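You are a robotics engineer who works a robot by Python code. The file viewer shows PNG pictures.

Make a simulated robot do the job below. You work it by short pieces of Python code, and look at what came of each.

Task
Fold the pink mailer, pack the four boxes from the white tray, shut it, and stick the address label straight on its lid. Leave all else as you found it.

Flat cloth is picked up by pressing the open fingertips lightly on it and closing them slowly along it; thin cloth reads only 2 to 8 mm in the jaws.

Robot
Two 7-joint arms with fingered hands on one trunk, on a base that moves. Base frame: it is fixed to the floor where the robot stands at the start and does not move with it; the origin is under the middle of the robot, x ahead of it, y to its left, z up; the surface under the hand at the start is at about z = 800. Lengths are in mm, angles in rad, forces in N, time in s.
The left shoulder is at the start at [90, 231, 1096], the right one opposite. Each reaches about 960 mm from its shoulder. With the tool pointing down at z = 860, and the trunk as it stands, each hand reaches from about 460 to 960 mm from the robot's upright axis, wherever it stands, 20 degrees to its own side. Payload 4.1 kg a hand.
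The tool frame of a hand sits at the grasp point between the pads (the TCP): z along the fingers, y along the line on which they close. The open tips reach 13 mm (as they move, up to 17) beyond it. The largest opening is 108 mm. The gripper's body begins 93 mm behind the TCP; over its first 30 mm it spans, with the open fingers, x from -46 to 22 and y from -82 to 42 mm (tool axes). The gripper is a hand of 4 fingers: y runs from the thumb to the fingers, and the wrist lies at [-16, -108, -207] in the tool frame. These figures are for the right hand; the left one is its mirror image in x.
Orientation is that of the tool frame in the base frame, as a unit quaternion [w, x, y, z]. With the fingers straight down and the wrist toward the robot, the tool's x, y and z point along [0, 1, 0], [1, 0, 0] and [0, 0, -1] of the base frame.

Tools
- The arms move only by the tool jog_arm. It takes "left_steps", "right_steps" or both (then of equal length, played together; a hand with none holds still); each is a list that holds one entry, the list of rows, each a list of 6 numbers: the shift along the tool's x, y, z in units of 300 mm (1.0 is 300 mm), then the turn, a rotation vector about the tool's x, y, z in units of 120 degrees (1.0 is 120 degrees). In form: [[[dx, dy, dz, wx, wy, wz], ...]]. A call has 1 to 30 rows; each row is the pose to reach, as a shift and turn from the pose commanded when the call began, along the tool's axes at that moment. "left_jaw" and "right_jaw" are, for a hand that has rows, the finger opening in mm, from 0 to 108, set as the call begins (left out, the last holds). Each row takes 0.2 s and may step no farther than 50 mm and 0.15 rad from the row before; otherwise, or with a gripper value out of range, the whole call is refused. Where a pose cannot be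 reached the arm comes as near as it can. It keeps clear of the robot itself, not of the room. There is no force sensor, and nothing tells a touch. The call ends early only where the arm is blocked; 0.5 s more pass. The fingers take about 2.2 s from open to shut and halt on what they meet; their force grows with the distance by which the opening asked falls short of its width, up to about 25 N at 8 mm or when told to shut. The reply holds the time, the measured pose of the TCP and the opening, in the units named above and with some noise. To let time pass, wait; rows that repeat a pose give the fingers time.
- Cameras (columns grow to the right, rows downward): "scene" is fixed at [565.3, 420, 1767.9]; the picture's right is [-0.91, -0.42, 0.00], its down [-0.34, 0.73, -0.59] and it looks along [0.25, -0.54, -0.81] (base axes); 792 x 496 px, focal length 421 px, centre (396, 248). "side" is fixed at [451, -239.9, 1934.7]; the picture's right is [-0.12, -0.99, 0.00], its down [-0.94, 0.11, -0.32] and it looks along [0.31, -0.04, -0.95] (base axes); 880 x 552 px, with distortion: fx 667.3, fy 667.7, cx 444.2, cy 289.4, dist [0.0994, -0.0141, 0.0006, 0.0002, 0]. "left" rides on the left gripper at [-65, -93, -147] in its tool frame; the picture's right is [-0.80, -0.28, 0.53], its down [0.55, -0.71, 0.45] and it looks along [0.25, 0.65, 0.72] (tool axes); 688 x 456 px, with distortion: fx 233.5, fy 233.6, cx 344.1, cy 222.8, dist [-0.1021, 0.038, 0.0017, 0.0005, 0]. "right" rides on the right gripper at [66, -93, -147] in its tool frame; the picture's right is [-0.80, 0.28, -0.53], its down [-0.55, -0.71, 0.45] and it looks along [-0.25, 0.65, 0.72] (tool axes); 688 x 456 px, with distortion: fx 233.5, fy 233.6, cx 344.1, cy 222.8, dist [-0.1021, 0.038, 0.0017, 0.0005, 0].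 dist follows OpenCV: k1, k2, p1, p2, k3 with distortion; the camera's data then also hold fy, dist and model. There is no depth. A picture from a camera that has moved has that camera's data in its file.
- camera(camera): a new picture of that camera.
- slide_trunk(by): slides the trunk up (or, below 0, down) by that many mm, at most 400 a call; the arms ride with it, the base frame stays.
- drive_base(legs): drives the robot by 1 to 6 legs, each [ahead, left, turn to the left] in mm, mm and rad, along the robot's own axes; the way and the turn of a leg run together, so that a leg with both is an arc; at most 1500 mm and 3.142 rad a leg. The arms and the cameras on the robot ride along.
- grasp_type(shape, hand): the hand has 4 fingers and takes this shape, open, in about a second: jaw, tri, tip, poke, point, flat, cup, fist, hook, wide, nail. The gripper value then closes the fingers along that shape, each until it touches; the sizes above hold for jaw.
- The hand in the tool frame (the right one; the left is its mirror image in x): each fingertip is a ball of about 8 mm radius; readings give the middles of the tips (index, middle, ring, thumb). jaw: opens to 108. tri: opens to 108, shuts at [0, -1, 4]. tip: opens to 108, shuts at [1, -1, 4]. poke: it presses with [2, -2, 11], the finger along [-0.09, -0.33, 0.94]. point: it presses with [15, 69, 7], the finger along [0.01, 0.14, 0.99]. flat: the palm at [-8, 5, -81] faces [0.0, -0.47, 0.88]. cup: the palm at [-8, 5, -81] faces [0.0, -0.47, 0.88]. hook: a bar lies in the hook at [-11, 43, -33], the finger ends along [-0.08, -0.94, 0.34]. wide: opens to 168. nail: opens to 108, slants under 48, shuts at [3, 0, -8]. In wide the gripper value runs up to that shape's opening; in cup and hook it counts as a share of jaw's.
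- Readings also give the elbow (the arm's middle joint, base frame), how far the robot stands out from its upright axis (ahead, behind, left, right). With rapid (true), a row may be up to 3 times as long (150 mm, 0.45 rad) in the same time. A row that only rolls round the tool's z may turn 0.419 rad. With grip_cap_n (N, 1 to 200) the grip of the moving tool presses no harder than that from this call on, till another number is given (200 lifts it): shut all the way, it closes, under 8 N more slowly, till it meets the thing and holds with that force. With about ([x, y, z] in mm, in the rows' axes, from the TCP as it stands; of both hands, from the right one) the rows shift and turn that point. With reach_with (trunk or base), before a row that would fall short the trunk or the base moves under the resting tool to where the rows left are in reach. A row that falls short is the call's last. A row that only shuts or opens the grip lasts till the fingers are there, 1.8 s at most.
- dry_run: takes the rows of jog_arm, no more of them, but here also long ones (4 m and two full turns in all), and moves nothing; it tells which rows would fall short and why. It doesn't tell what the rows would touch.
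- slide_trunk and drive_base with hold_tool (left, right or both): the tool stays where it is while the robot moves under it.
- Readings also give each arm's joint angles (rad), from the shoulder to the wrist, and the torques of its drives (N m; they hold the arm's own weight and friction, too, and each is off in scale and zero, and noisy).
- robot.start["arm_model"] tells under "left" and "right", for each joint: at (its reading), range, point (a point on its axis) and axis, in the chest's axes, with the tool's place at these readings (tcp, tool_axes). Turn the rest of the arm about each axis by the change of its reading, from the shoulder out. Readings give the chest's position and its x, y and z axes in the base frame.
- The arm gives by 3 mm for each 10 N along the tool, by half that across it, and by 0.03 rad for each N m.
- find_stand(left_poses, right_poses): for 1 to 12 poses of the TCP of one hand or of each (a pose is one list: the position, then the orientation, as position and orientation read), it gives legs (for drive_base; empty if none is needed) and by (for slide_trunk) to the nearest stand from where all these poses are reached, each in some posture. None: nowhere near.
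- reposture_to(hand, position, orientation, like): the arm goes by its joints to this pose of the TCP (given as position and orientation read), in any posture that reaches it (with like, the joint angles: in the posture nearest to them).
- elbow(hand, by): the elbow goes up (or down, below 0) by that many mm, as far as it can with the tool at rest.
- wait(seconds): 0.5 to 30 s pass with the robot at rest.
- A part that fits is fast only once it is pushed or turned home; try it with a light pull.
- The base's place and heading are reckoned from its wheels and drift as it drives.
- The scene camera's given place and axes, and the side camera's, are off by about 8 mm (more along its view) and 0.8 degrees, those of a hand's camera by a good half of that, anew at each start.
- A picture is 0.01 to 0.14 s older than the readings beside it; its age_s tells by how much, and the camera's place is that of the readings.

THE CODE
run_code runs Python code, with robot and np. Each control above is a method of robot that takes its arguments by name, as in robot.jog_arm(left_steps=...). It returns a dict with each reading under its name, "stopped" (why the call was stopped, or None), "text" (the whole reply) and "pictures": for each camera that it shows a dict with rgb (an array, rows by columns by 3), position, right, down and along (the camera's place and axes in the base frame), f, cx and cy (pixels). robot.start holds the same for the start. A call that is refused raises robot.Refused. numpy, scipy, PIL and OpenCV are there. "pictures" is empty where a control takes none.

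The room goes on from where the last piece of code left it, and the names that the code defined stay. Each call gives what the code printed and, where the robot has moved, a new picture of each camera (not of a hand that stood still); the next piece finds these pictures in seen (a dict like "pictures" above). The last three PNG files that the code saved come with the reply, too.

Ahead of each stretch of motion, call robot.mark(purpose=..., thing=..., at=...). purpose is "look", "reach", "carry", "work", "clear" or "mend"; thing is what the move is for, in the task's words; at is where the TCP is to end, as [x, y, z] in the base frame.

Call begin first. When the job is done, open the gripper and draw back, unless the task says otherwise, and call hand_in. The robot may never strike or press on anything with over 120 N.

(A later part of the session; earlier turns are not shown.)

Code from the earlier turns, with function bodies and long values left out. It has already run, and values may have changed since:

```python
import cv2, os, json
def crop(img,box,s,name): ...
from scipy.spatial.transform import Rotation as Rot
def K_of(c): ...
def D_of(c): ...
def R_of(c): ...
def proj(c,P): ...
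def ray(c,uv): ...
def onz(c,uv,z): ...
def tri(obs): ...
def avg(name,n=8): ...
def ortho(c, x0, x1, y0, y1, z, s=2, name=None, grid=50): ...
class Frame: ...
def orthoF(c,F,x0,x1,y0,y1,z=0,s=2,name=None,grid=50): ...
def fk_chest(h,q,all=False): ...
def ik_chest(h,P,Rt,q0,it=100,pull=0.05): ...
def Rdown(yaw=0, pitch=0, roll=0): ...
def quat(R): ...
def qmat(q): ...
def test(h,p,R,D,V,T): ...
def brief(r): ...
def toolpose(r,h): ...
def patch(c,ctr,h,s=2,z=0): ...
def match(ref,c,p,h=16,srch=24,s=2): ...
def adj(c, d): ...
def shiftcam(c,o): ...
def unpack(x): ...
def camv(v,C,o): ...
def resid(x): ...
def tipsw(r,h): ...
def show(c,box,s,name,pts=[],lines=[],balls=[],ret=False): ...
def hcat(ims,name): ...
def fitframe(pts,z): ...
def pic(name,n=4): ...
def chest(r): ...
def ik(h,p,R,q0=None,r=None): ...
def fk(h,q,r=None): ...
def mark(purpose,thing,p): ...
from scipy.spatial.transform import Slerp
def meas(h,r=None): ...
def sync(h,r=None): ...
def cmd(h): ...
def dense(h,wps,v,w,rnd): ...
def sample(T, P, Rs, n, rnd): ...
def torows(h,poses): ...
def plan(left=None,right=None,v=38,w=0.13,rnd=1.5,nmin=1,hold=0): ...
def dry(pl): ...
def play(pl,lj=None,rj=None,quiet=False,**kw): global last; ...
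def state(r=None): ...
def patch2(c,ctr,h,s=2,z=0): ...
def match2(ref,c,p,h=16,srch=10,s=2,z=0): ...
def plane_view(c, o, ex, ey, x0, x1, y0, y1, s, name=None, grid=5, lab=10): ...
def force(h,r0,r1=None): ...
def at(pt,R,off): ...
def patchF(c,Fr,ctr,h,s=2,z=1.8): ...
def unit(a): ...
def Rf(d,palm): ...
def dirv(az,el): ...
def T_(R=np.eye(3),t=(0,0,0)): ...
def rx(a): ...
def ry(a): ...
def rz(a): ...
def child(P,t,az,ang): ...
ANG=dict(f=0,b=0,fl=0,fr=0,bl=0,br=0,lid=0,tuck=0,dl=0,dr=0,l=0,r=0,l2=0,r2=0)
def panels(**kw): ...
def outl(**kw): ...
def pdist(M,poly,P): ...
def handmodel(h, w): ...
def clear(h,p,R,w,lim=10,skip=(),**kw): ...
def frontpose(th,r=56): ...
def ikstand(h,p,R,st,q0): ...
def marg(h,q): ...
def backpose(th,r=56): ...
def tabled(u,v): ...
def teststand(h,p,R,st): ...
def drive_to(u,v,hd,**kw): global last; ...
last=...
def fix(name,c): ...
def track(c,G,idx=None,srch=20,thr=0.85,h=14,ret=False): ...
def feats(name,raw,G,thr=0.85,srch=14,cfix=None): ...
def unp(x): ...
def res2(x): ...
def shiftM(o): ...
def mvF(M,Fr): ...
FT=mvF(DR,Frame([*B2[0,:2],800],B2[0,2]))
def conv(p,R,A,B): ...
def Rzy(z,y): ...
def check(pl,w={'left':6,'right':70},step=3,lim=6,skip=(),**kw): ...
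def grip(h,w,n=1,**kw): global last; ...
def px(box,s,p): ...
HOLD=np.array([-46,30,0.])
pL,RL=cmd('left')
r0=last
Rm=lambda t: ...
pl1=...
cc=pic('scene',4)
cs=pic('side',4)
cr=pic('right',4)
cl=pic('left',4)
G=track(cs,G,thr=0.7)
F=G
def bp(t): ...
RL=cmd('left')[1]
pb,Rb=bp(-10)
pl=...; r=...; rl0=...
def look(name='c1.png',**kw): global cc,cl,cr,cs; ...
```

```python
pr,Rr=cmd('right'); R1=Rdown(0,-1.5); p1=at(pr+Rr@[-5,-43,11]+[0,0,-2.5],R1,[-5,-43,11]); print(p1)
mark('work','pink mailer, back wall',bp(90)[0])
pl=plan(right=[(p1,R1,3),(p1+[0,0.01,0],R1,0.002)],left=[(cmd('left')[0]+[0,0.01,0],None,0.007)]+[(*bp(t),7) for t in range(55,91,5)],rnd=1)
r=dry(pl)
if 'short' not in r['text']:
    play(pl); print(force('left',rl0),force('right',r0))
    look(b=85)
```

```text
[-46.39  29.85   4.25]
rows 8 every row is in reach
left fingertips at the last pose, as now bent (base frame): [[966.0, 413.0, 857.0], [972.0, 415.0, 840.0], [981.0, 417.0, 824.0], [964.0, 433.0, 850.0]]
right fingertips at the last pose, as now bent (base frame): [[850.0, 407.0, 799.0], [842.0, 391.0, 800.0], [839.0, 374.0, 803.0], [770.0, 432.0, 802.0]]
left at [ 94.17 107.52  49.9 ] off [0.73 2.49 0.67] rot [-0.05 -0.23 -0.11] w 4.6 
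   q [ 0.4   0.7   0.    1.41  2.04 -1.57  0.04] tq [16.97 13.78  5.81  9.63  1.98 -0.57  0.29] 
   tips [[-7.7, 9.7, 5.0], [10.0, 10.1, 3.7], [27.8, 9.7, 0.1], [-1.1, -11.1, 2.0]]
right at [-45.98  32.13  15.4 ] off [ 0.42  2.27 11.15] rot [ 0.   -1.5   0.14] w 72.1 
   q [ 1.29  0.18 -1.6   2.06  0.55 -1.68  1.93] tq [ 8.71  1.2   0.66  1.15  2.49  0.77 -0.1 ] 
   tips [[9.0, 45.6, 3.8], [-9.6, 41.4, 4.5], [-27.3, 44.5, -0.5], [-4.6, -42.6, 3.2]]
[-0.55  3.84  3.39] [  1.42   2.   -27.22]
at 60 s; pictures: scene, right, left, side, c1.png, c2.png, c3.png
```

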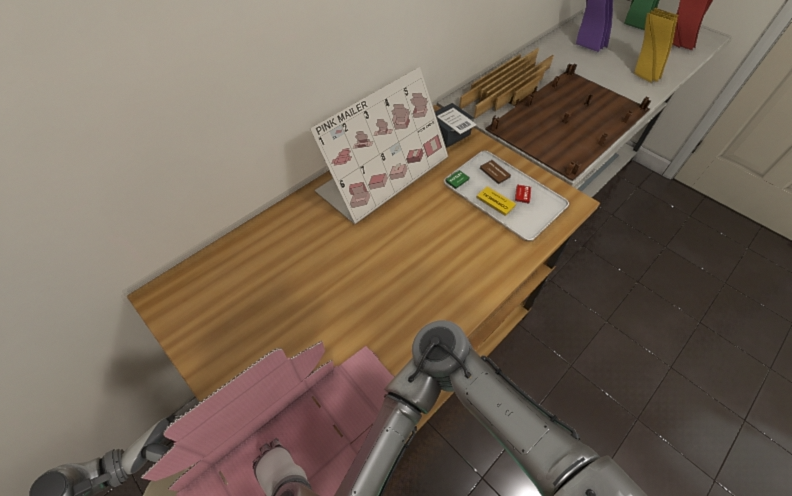

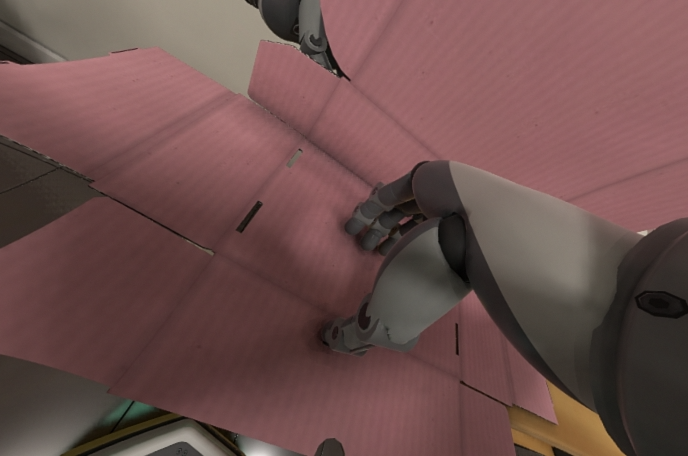

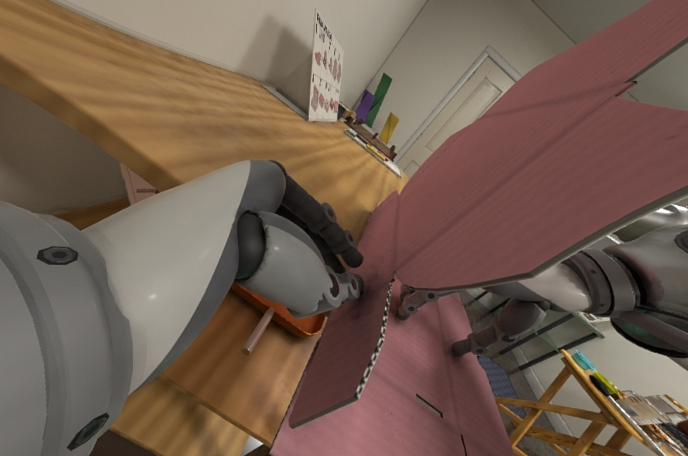

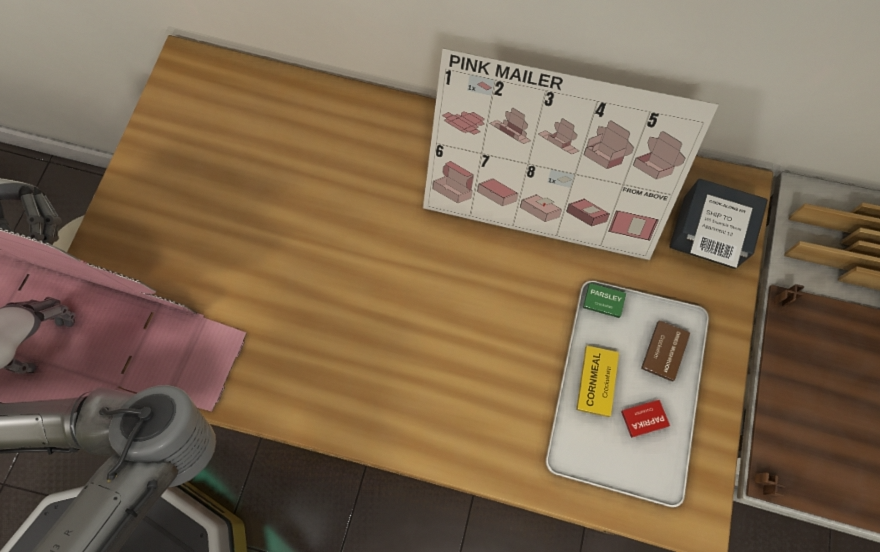

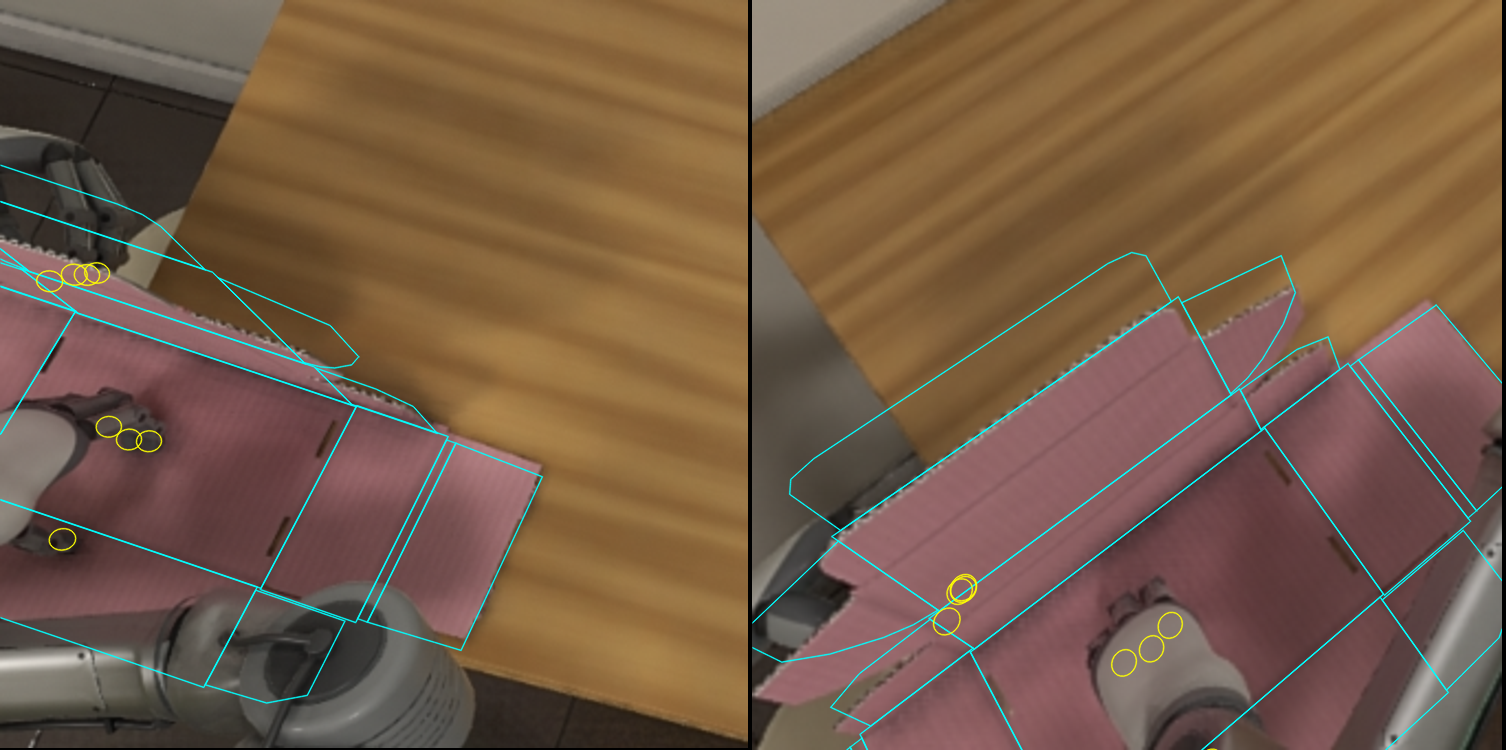

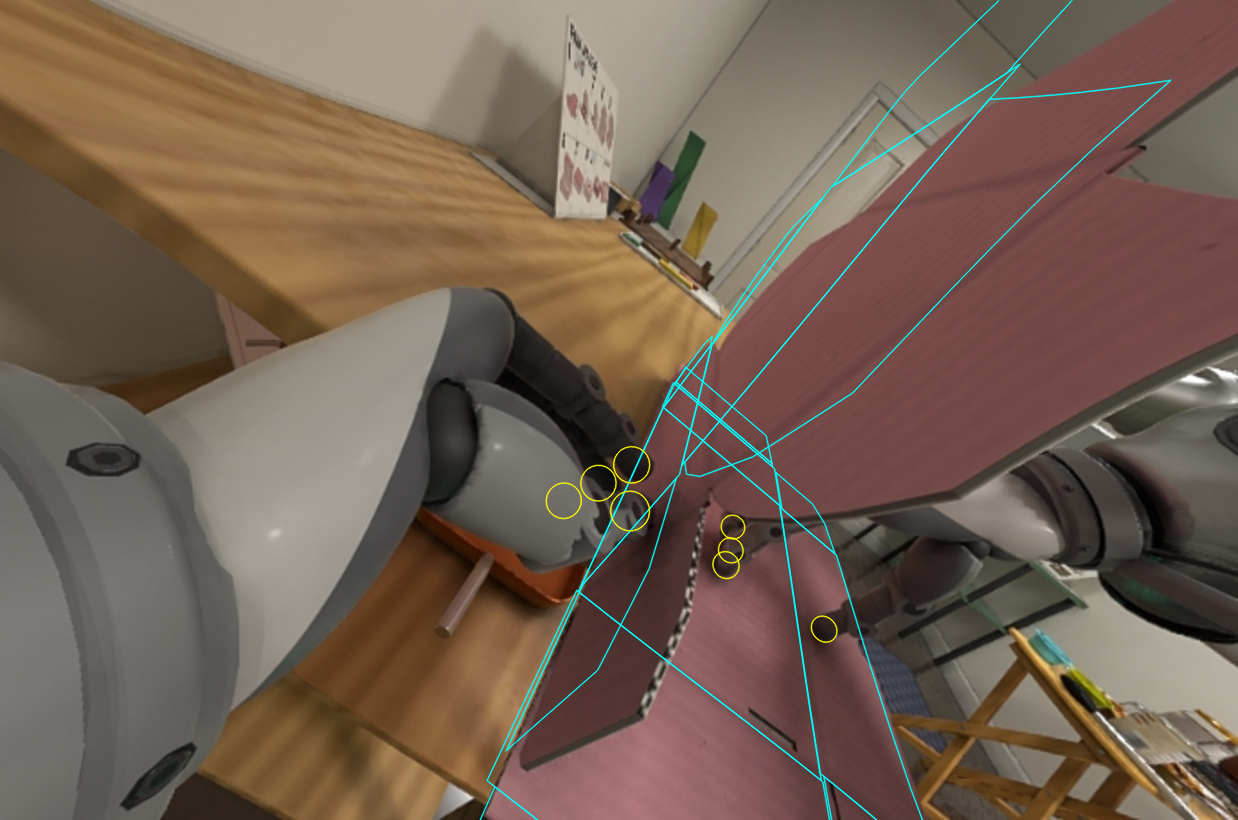

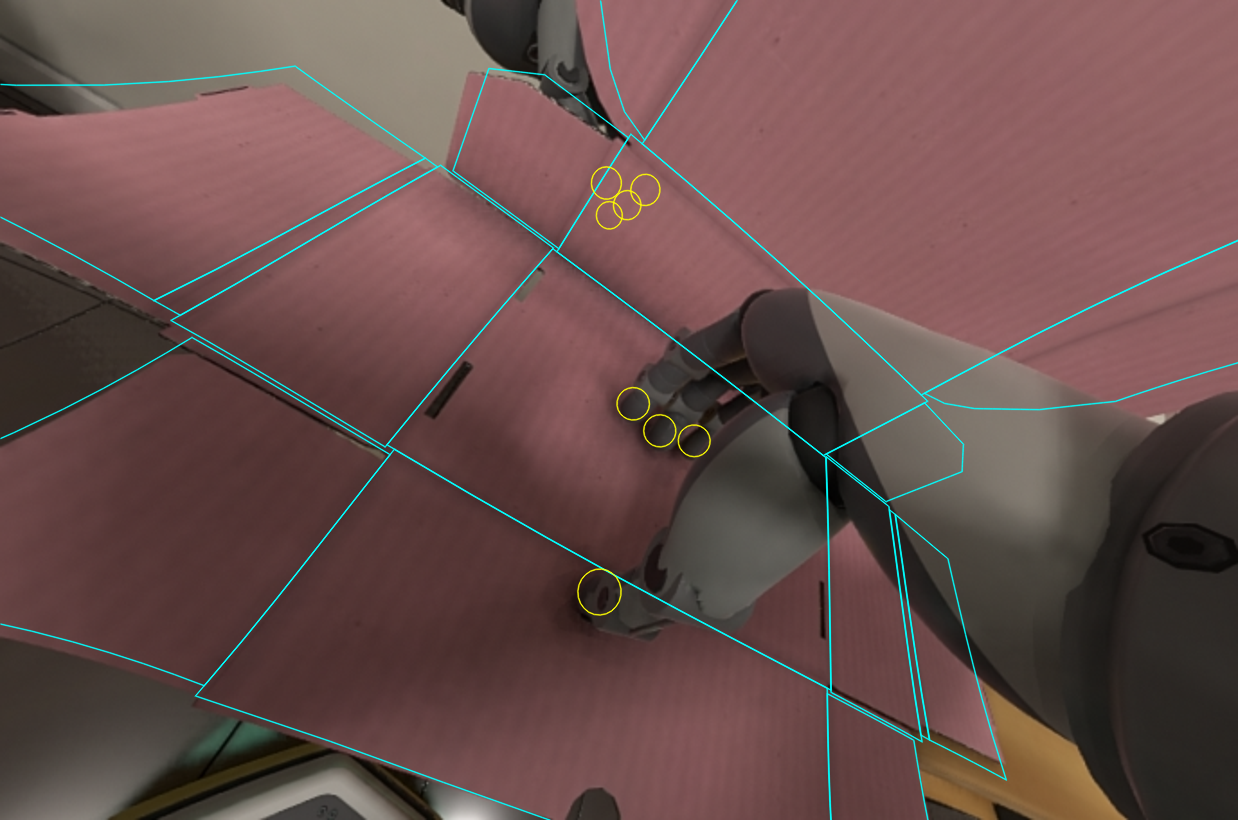

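```python
from scipy.ndimage import map_coordinates
ST=dict(ANG)
def pinkness(rgb):
    f=cv2.GaussianBlur(rgb.astype(np.float32),(0,0),0.6)+2; R_,G_,B_=f[...,0],f[...,1],f[...,2]
    return np.clip((R_/G_-1.22)/0.18,0,1)*np.clip((B_/G_-0.85)/0.12,0,1)*np.clip((2.2-R_/G_)/0.2,0,1),np.log(f.mean(-1))
def model_pts(a,step=9):
    S_=[]
    for k,(M,poly) in panels(**a).items():
        V=np.array(poly,float); ctr=V.mean(0)
        for i in range(len(V)):
            A_,B_=V[i],V[(i+1)%len(V)]; L=np.linalg.norm(B_-A_)
            if L<10: continue
            t=(B_-A_)/L; n=np.array([t[1],-t[0]]); n*=np.sign(n@(A_-ctr))
            hinge=k in('base','ls','rs') or (A_[0]==0 and B_[0]==0) or (k in('f','b','lid') and abs(t[0])>0.9) or (k in('b','lid','l','r') and abs(t[1])>0.9)
            for s_ in np.arange(4,L-3,step): S_.append((k,A_+t*s_,t,n,hinge))
    return S_
def fit(params,cams=None,rng=(14,8,4,3),pose=True,tilt=False,verbose=True,**init):
    global F
    cams=cams or dict(side=cs,scene=cc,left=cl,right=cr); ST.update(init); a=dict(ST)
    SP=model_pts(a); keys=np.array([s_[0] for s_ in SP]); loc=np.array([[*s_[1],0,1] for s_ in SP]); tan=np.array([[*s_[2],0,0] for s_ in SP]); nor=np.array([[*s_[3],0,0] for s_ in SP]); hin=np.array([s_[4] for s_ in SP])
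    PK={n:pinkness(c['rgb']) for n,c in cams.items()}; npar=len(params); hc=[n for n in cams if n in('left','right')]
    x=np.r_[[a[p] for p in params],np.zeros(6),np.zeros(3*len(hc))]; x00=x.copy()
    def world(x,*vs):
        b=dict(a); b.update(zip(params,x[:npar])); PN=panels(**b); d=x[npar:npar+6]
        W=T_(F.R,F.o)@T_(rz(d[2])@ry(d[4])@rx(d[5]),[d[0],d[1],d[3]]); PN={k:(W@M,p) for k,(M,p) in PN.items()}
        Ms=np.array([PN[k][0] for k in keys]); return PN,[np.einsum('nij,nj->ni',Ms,v)[:,:3] for v in vs]
    def camx(n,x):
        c=cams[n]
        if n in hc: c=dict(c); i=npar+6+3*hc.index(n); c['position']=c['position']+x[i:i+3]
        return c
    for rg in rng:
        PN,(P,Tn,Nn)=world(x,loc,tan,nor); M_=[]
        for n in cams:
            c=camx(n,x); H,W=c['rgb'].shape[:2]; uv=proj(c,P); dirs=P-c['position']; dist=np.linalg.norm(dirs,axis=1)
            vis=(uv[:,0]>3)&(uv[:,0]<W-4)&(uv[:,1]>3)&(uv[:,1]<H-4)&(dirs@c['along']/dist>0.45)&~hin
            for k,(M,poly) in PN.items():
                nz_=M[:3,2]; t=((M[:3,3]-c['position'])@nz_)/(dirs@nz_+1e-9); X=c['position']+dirs*t[:,None]
                vis&=~((pdist(M,poly,X)[0]<-0.99)&(t>0)&(t<1-3/dist)&(keys!=k))
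            tt=proj(c,P+Tn)-uv; nn=np.c_[tt[:,1],-tt[:,0]]/(np.linalg.norm(tt,axis=1,keepdims=True)+1e-9); sg=((proj(c,P+Nn)-uv)*nn).sum(1); nn*=np.sign(sg)[:,None]
            R_=max(2,int(rg*(1.6 if n in hc else 0.7))); ss=np.arange(-R_-3,R_+3.1,0.5); I=np.where(vis)[0]
            if not len(I): continue
            Q=uv[I,None]+nn[I,None]*ss[None,:,None]; pk=map_coordinates(PK[n][0],[Q[...,1],Q[...,0]],order=1,mode='nearest'); lg=map_coordinates(PK[n][1],[Q[...,1],Q[...,0]],order=1,mode='nearest')
            g=(pk[:,4:-8]-pk[:,8:-4]).clip(0)+1.5*np.abs(lg[:,4:-8]-lg[:,8:-4]).clip(0,0.4); g*=pk[:,1:-11]>0.5; s0=ss[6:-6]
            sc_=g*np.exp(-0.5*(s0/(0.8*R_))**2); j=sc_.argmax(1); ok=g[np.arange(len(I)),j]>0.2
            I=I[ok]; M_.append((n,I,uv[I]+nn[I]*s0[j[ok]][:,None],nn[I],np.maximum(0.7,1.0*c['f']/dist[I]),0.6*c['f']/dist[I]))
        def rs(x):
            _,(P,)=world(x,loc); r=[(((proj(camx(n,x),P[I])-tg)*nn).sum(1))/s_ for n,I,tg,nn,s_,bi in M_]
            d=x[npar:npar+6]; pr=np.r_[(x[:npar]-x00[:npar])/30,d[:3]/(np.array([15,15,8]) if pose else 1e-2),d[3:]/(np.array([5,4,4]) if tilt else 1e-2),x[npar+6:]/0.6]
            return np.concatenate(r),pr
        for it in range(3):
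            r,pr=rs(x); wgt=1/np.sqrt(1+(r/(0.8+rg/5))**2); f0=np.r_[r*wgt,pr]
            J=np.array([(lambda q:(np.r_[q[0]*wgt,q[1]]-f0)/0.02)(rs(x+0.02*np.eye(len(x))[i])) for i in range(len(x))]).T
            x=x-np.linalg.lstsq(J,f0,rcond=None)[0]
    sd=np.sqrt(np.diag(np.linalg.inv(J.T@J))); ST.update(zip(params,x[:npar])); d=x[npar:npar+6]
    F=Frame(F.w([d[0],d[1],0]),F.th+np.radians(d[2]))
    if verbose: print({p:'%.1f(%.1f)'%(x[i],sd[i]) for i,p in enumerate(params)},'shift',d,'in table',FT.l(F.o)[:2],round(np.degrees(F.th-FT.th),2),'n',[(m[0],len(m[1])) for m in M_],'med',np.median(np.abs(r)).round(2))
def shoot(n=3):
    global cc,cs,cr,cl
    cc=pic('scene',n); cs=pic('side',n); cr=pic('right',n); cl=pic('left',n)
def view(which='flr',**kw):
    a=dict(ST); a.update(kw); L=outl(**a); B=np.r_[tipsw(last,'left'),tipsw(last,'right')]
    def win(c,h):
        u=proj(c,F.w([30,0,70])); H,W=c['rgb'].shape[:2]; x=int(np.clip(u[0]-h,0,W-2*h)); y=int(np.clip(u[1]-h,0,H-2*h)); return (x,y,x+2*h,y+2*h)
    if 'f' in which: hcat([show(cs,win(cs,170),2.1,None,lines=L,balls=B,ret=True),show(cc,win(cc,120),3,None,lines=L,balls=B,ret=True)],'c1.png')
    if 'l' in which: show(cl,(0,0,688,456),1.6,'c2.png',lines=L,balls=B)
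    if 'r' in which: show(cr,(0,0,688,456),1.6,'c3.png',lines=L,balls=B)
fit(['b','lid','tuck','bl','l','l2'],b=94,lid=0); fit(['b','lid','tuck','bl','l','l2'],rng=(4,3)); view()
```

```text
{'b': '94.3(0.2)', 'lid': '-1.2(0.3)', 'tuck': '1.2(0.3)', 'bl': '-0.9(0.3)', 'l': '-0.9(0.4)', 'l2': '-4.4(0.7)'} shift [ 0.3   2.36  1.39 -0.    0.   -0.01] in table [-90.1  252.08] -3.18 n [('side', 90), ('scene', 142), ('left', 153), ('right', 122)] med 0.69
{'b': '94.3(0.2)', 'lid': '-1.1(0.3)', 'tuck': '1.1(0.3)', 'bl': '-0.8(0.3)', 'l': '-0.8(0.4)', 'l2': '-4.6(0.7)'} shift [ 0.02 -0.02 -0.   -0.    0.   -0.01] in table [-90.08 252.07] -3.18 n [('side', 90), ('scene', 143), ('left', 153), ('right', 122)] med 0.71
at 60 s; pictures: c1.png, c2.png, c3.png
```

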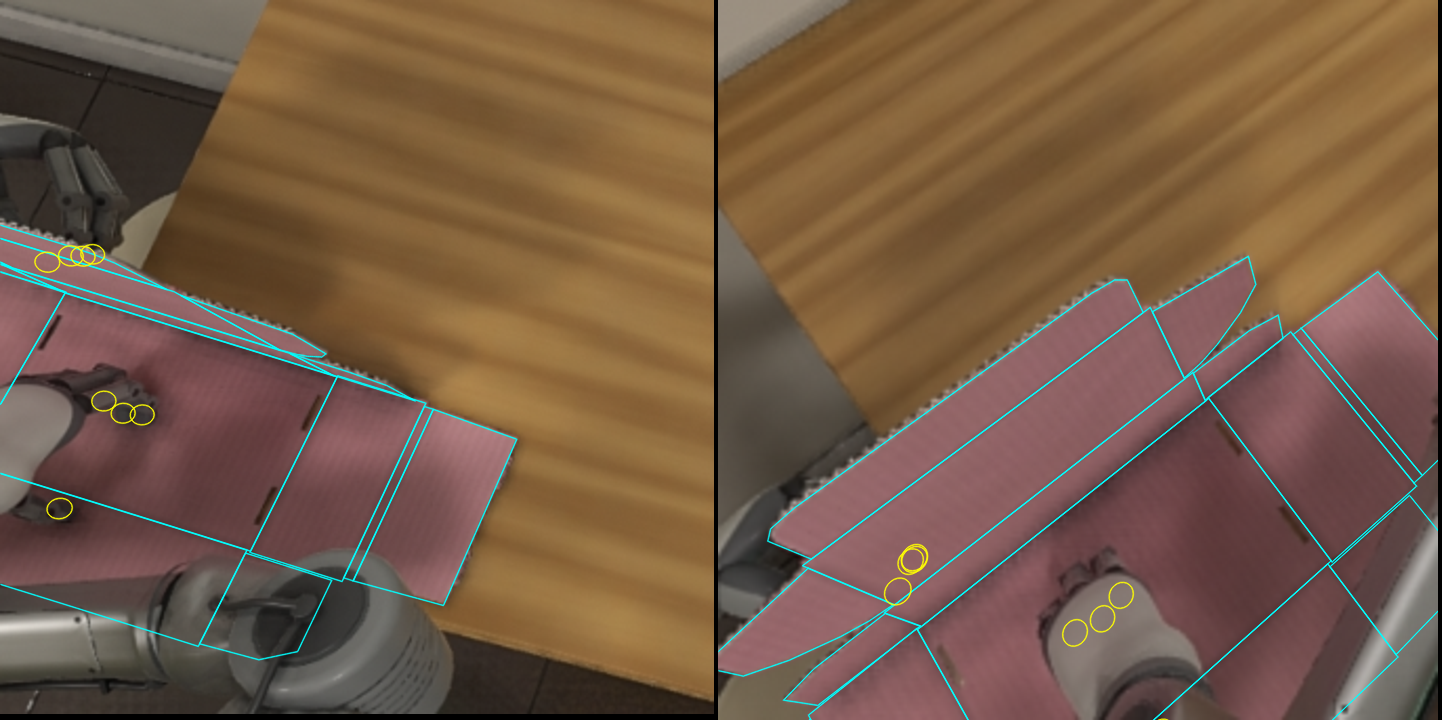

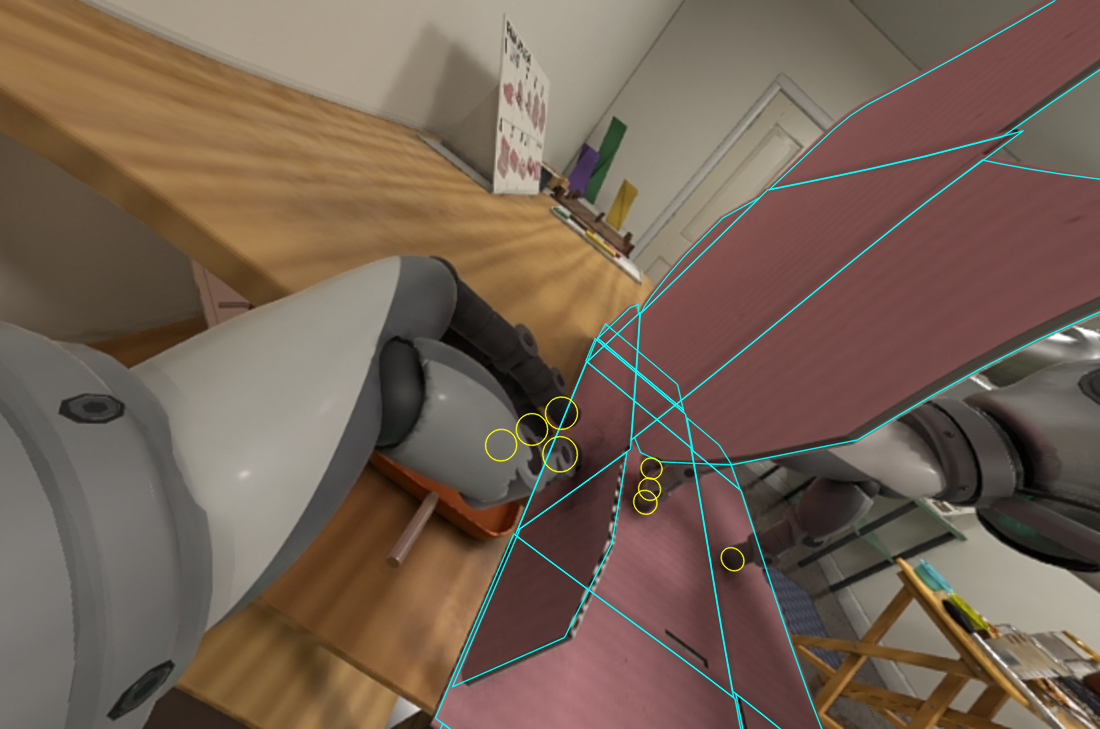

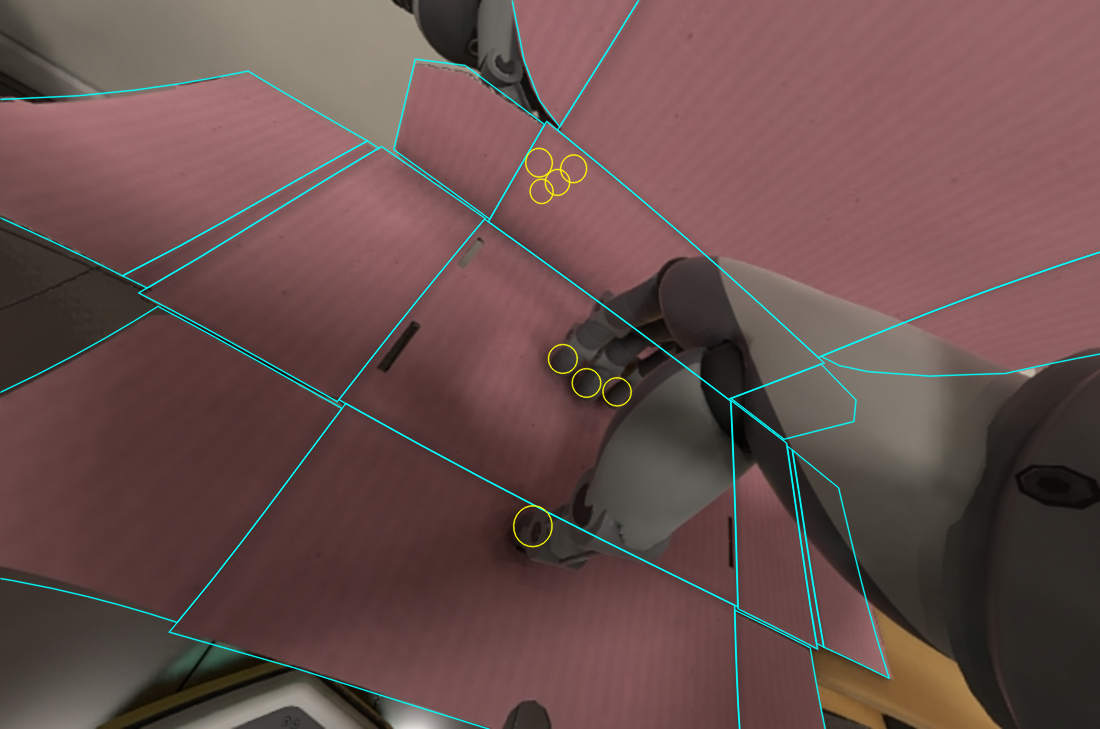

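```python
p,R=meas('right')
for b_ in(110,115,118,122): print(b_,clear('right',p,R,70,lim=15,skip=['base','f'],b=b_))
print(cmd('left')[0],bp(90)[0])
mark('work','pink mailer, back wall',bp(113)[0])
pl=plan(left=[(*bp(t),6) for t in (95,100,105,110,114)],rnd=1,hold=1)
r=dry(pl)
if 'short' not in r['text']:
    play(pl,quiet=True); print(force('left',rl0),force('right',r0))
    shoot(); fit(['b','lid','tuck','bl'],b=116); view('fl')
```

```text
110 ['idxT-table 3']
115 ['idxT-table 3']
118 ['idxT-table 3']
122 ['mid1-lid 6i', 'idxT-table 3']
[ 95.58 100.4   49.23] [ 93.44 105.03  49.23]
rows 7 every row is in reach
left fingertips at the last pose, as now bent (base frame): [[944.0, 429.0, 859.0], [953.0, 430.0, 843.0], [964.0, 432.0, 829.0], [944.0, 450.0, 853.0]]
[1.49 5.58 0.21] [  4.39   2.36 -28.59]
{'b': '118.5(0.2)', 'lid': '0.2(0.3)', 'tuck': '1.3(0.3)', 'bl': '-0.7(0.3)'} shift [ 1.26 -0.76  0.02  0.    0.01 -0.  ] in table [-88.86 251.24] -3.17 n [('side', 104), ('scene', 122), ('left', 143), ('right', 131)] med 0.68
at 62 s; pictures: scene, left, side, c1.png, c2.png
```

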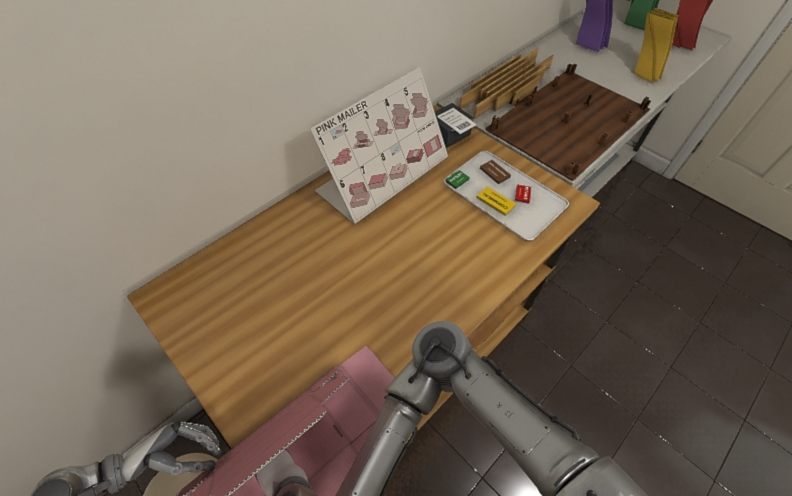

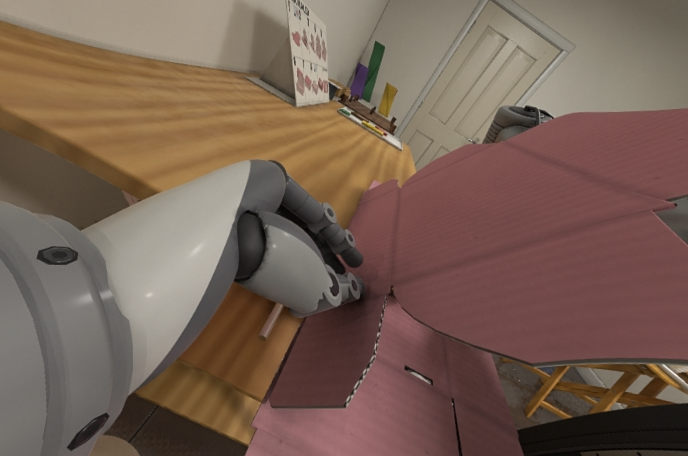

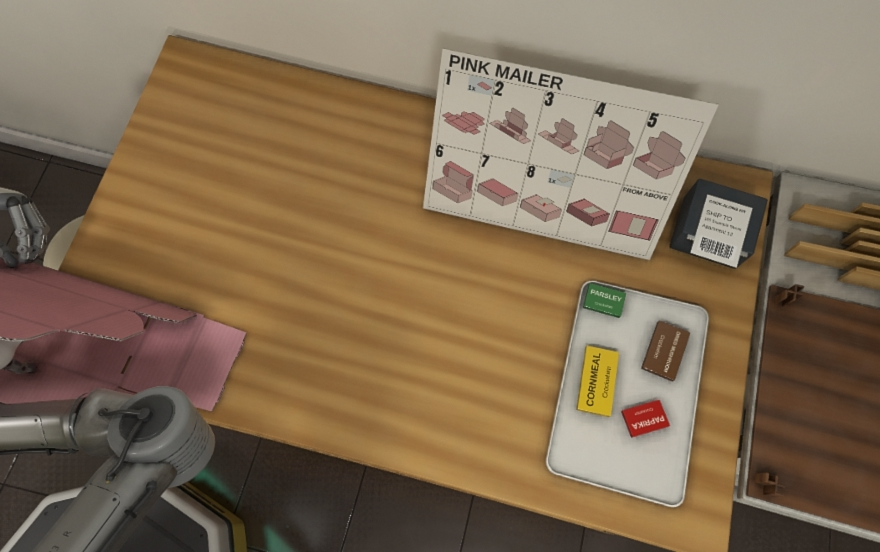

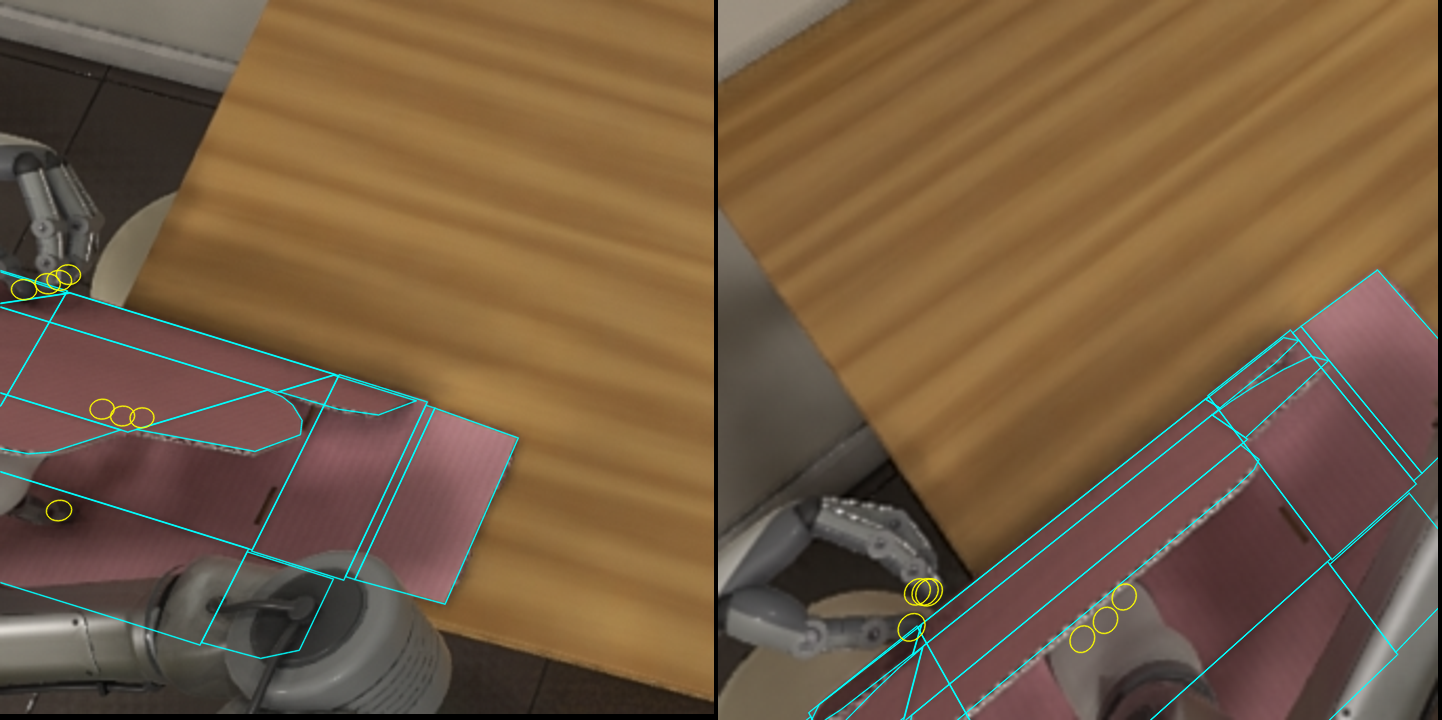

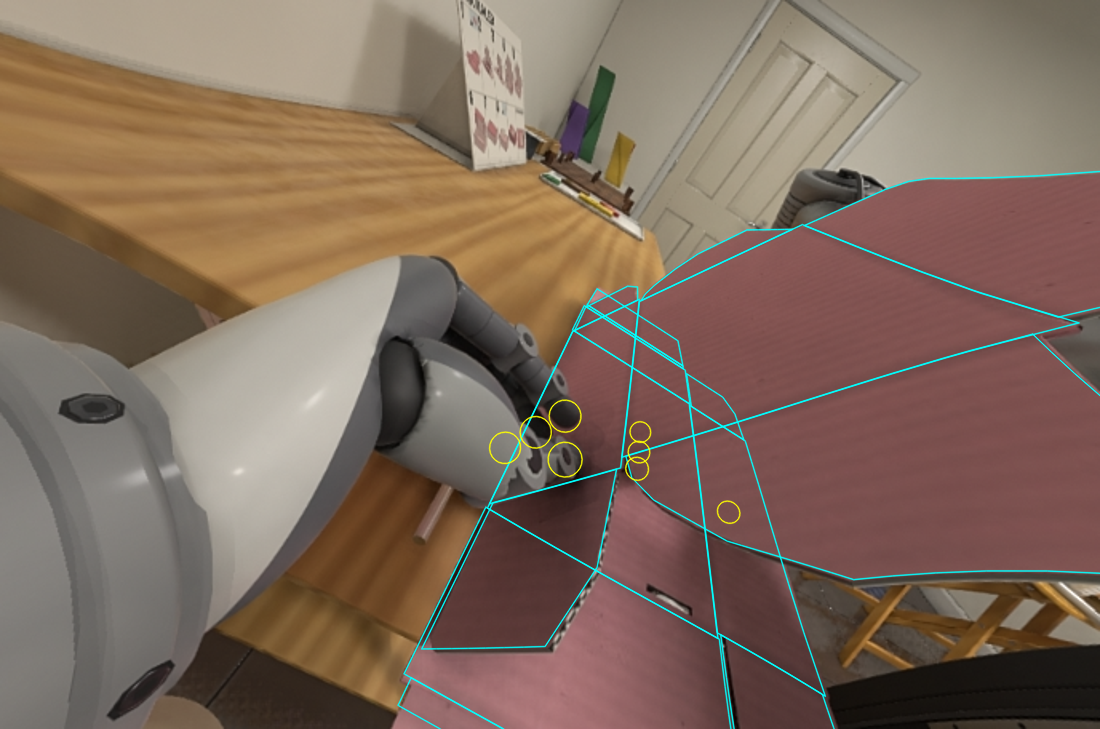

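```python
p,R=bp(90)
mark('work','pink mailer, back wall',[116,118,48])
pl=plan(left=[(*bp(100),10),([116,118,48],R,10)],rnd=1,hold=1)
play(pl,quiet=True); print(force('left',rl0),force('right',r0))
shoot(); 
for b0 in (95,85,75):
    F_=F; fit(['b','lid'],b=b0,lid=0,pose=False)
view('fl')
```

```text
[2.66 3.93 0.99] [  7.11   3.09 -29.18]
{'b': '98.3(0.2)', 'lid': '1.0(0.4)'} shift [ 0.  0. -0.  0.  0. -0.] in table [-88.86 251.24] -3.17 n [('side', 84), ('scene', 74), ('left', 79), ('right', 119)] med 0.72
{'b': '69.1(0.2)', 'lid': '17.2(0.4)'} shift [-0.    0.   -0.    0.    0.   -0.01] in table [-88.86 251.24] -3.17 n [('side', 79), ('scene', 92), ('left', 102), ('right', 133)] med 0.71
{'b': '69.5(0.1)', 'lid': '-0.5(0.2)'} shift [-0.    0.    0.   -0.    0.01 -0.01] in table [-88.86 251.24] -3.16 n [('side', 114), ('scene', 156), ('left', 162), ('right', 149)] med 0.71
at 65 s; pictures: scene, right, left, side, c1.png, c2.png
```

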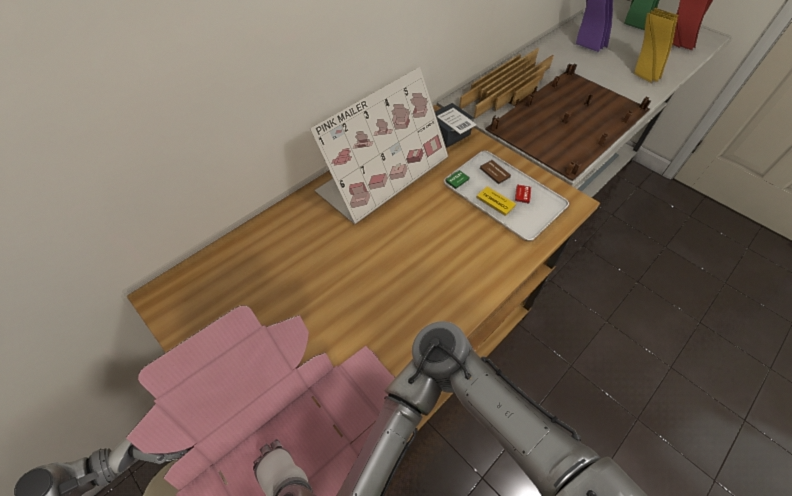

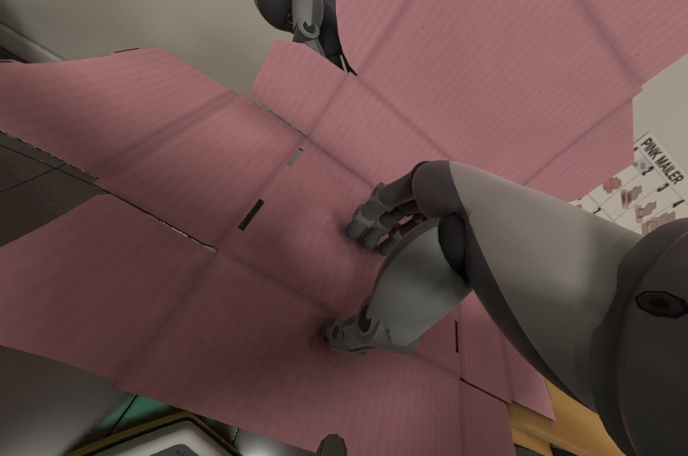

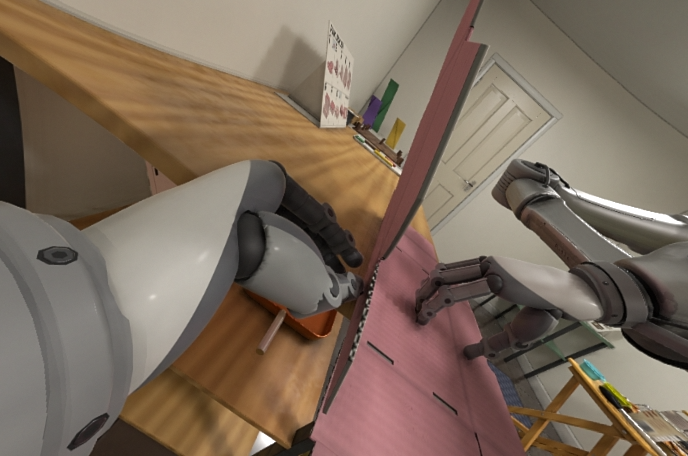

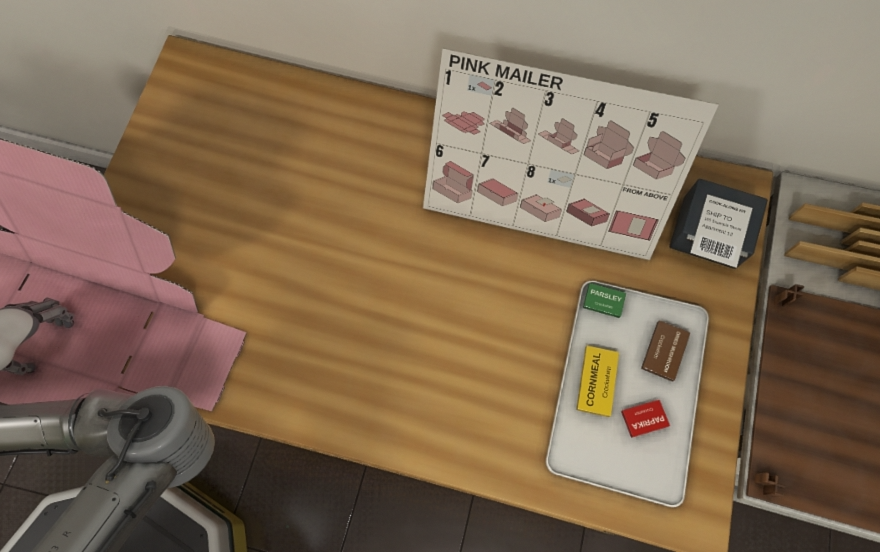

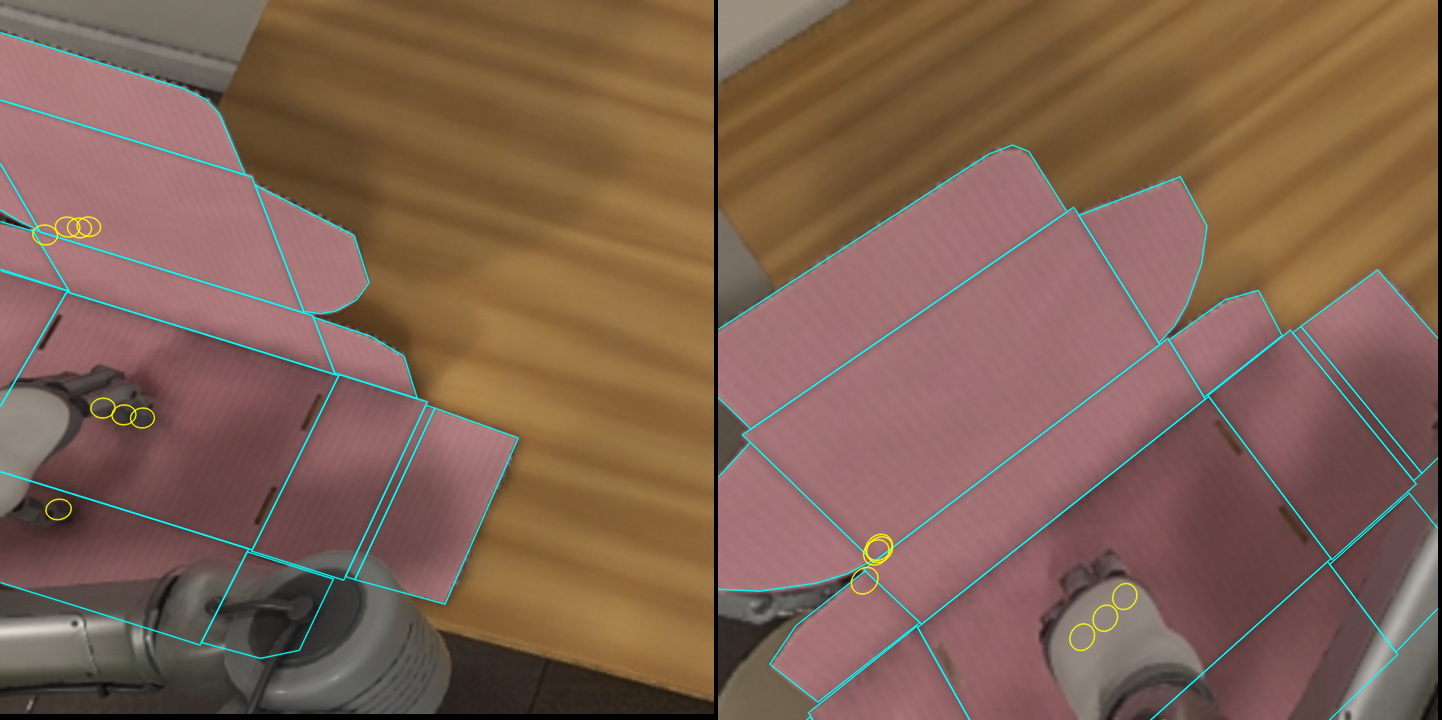

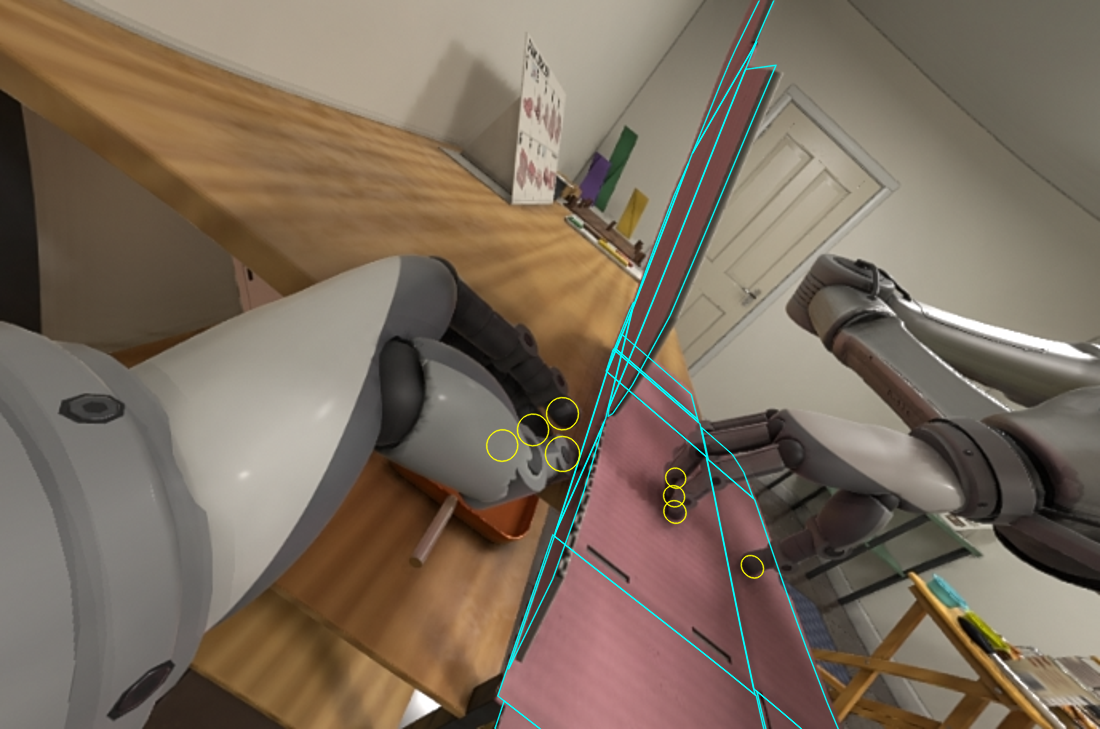

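```python
p,R=bp(60)
mark('work','pink mailer, back wall',[134,122,30])
pl=plan(left=[([134,122,30],R,8)],rnd=1,hold=2)
play(pl,quiet=True)
shoot(); 
for b0 in (68,60,52):
    fit(['b','lid'],b=b0,lid=0,pose=False)
view('fl'); print(clear('left',*meas('left'),4,lim=15,**ST))
```

```text
{'b': '46.3(0.2)', 'lid': '29.0(0.4)'} shift [ 0.  0. -0.  0. -0. -0.] in table [-88.86 251.24] -3.17 n [('side', 98), ('scene', 112), ('left', 87), ('right', 133)] med 0.71
{'b': '47.6(0.2)', 'lid': '-3.0(0.2)'} shift [-0.  0.  0.  0.  0. -0.] in table [-88.86 251.24] -3.17 n [('side', 149), ('scene', 175), ('left', 160), ('right', 163)] med 0.72
{'b': '47.7(0.2)', 'lid': '-3.3(0.2)'} shift [-0.  0.  0.  0.  0.  0.] in table [-88.86 251.24] -3.16 n [('side', 150), ('scene', 175), ('left', 160), ('right', 163)] med 0.71
['thT-b 9o', 'thT-bl 5o', 'idxT-lid 11o', 'idxT-dl 12o']
at 67 s; pictures: scene, right, left, side, c1.png, c2.png
```

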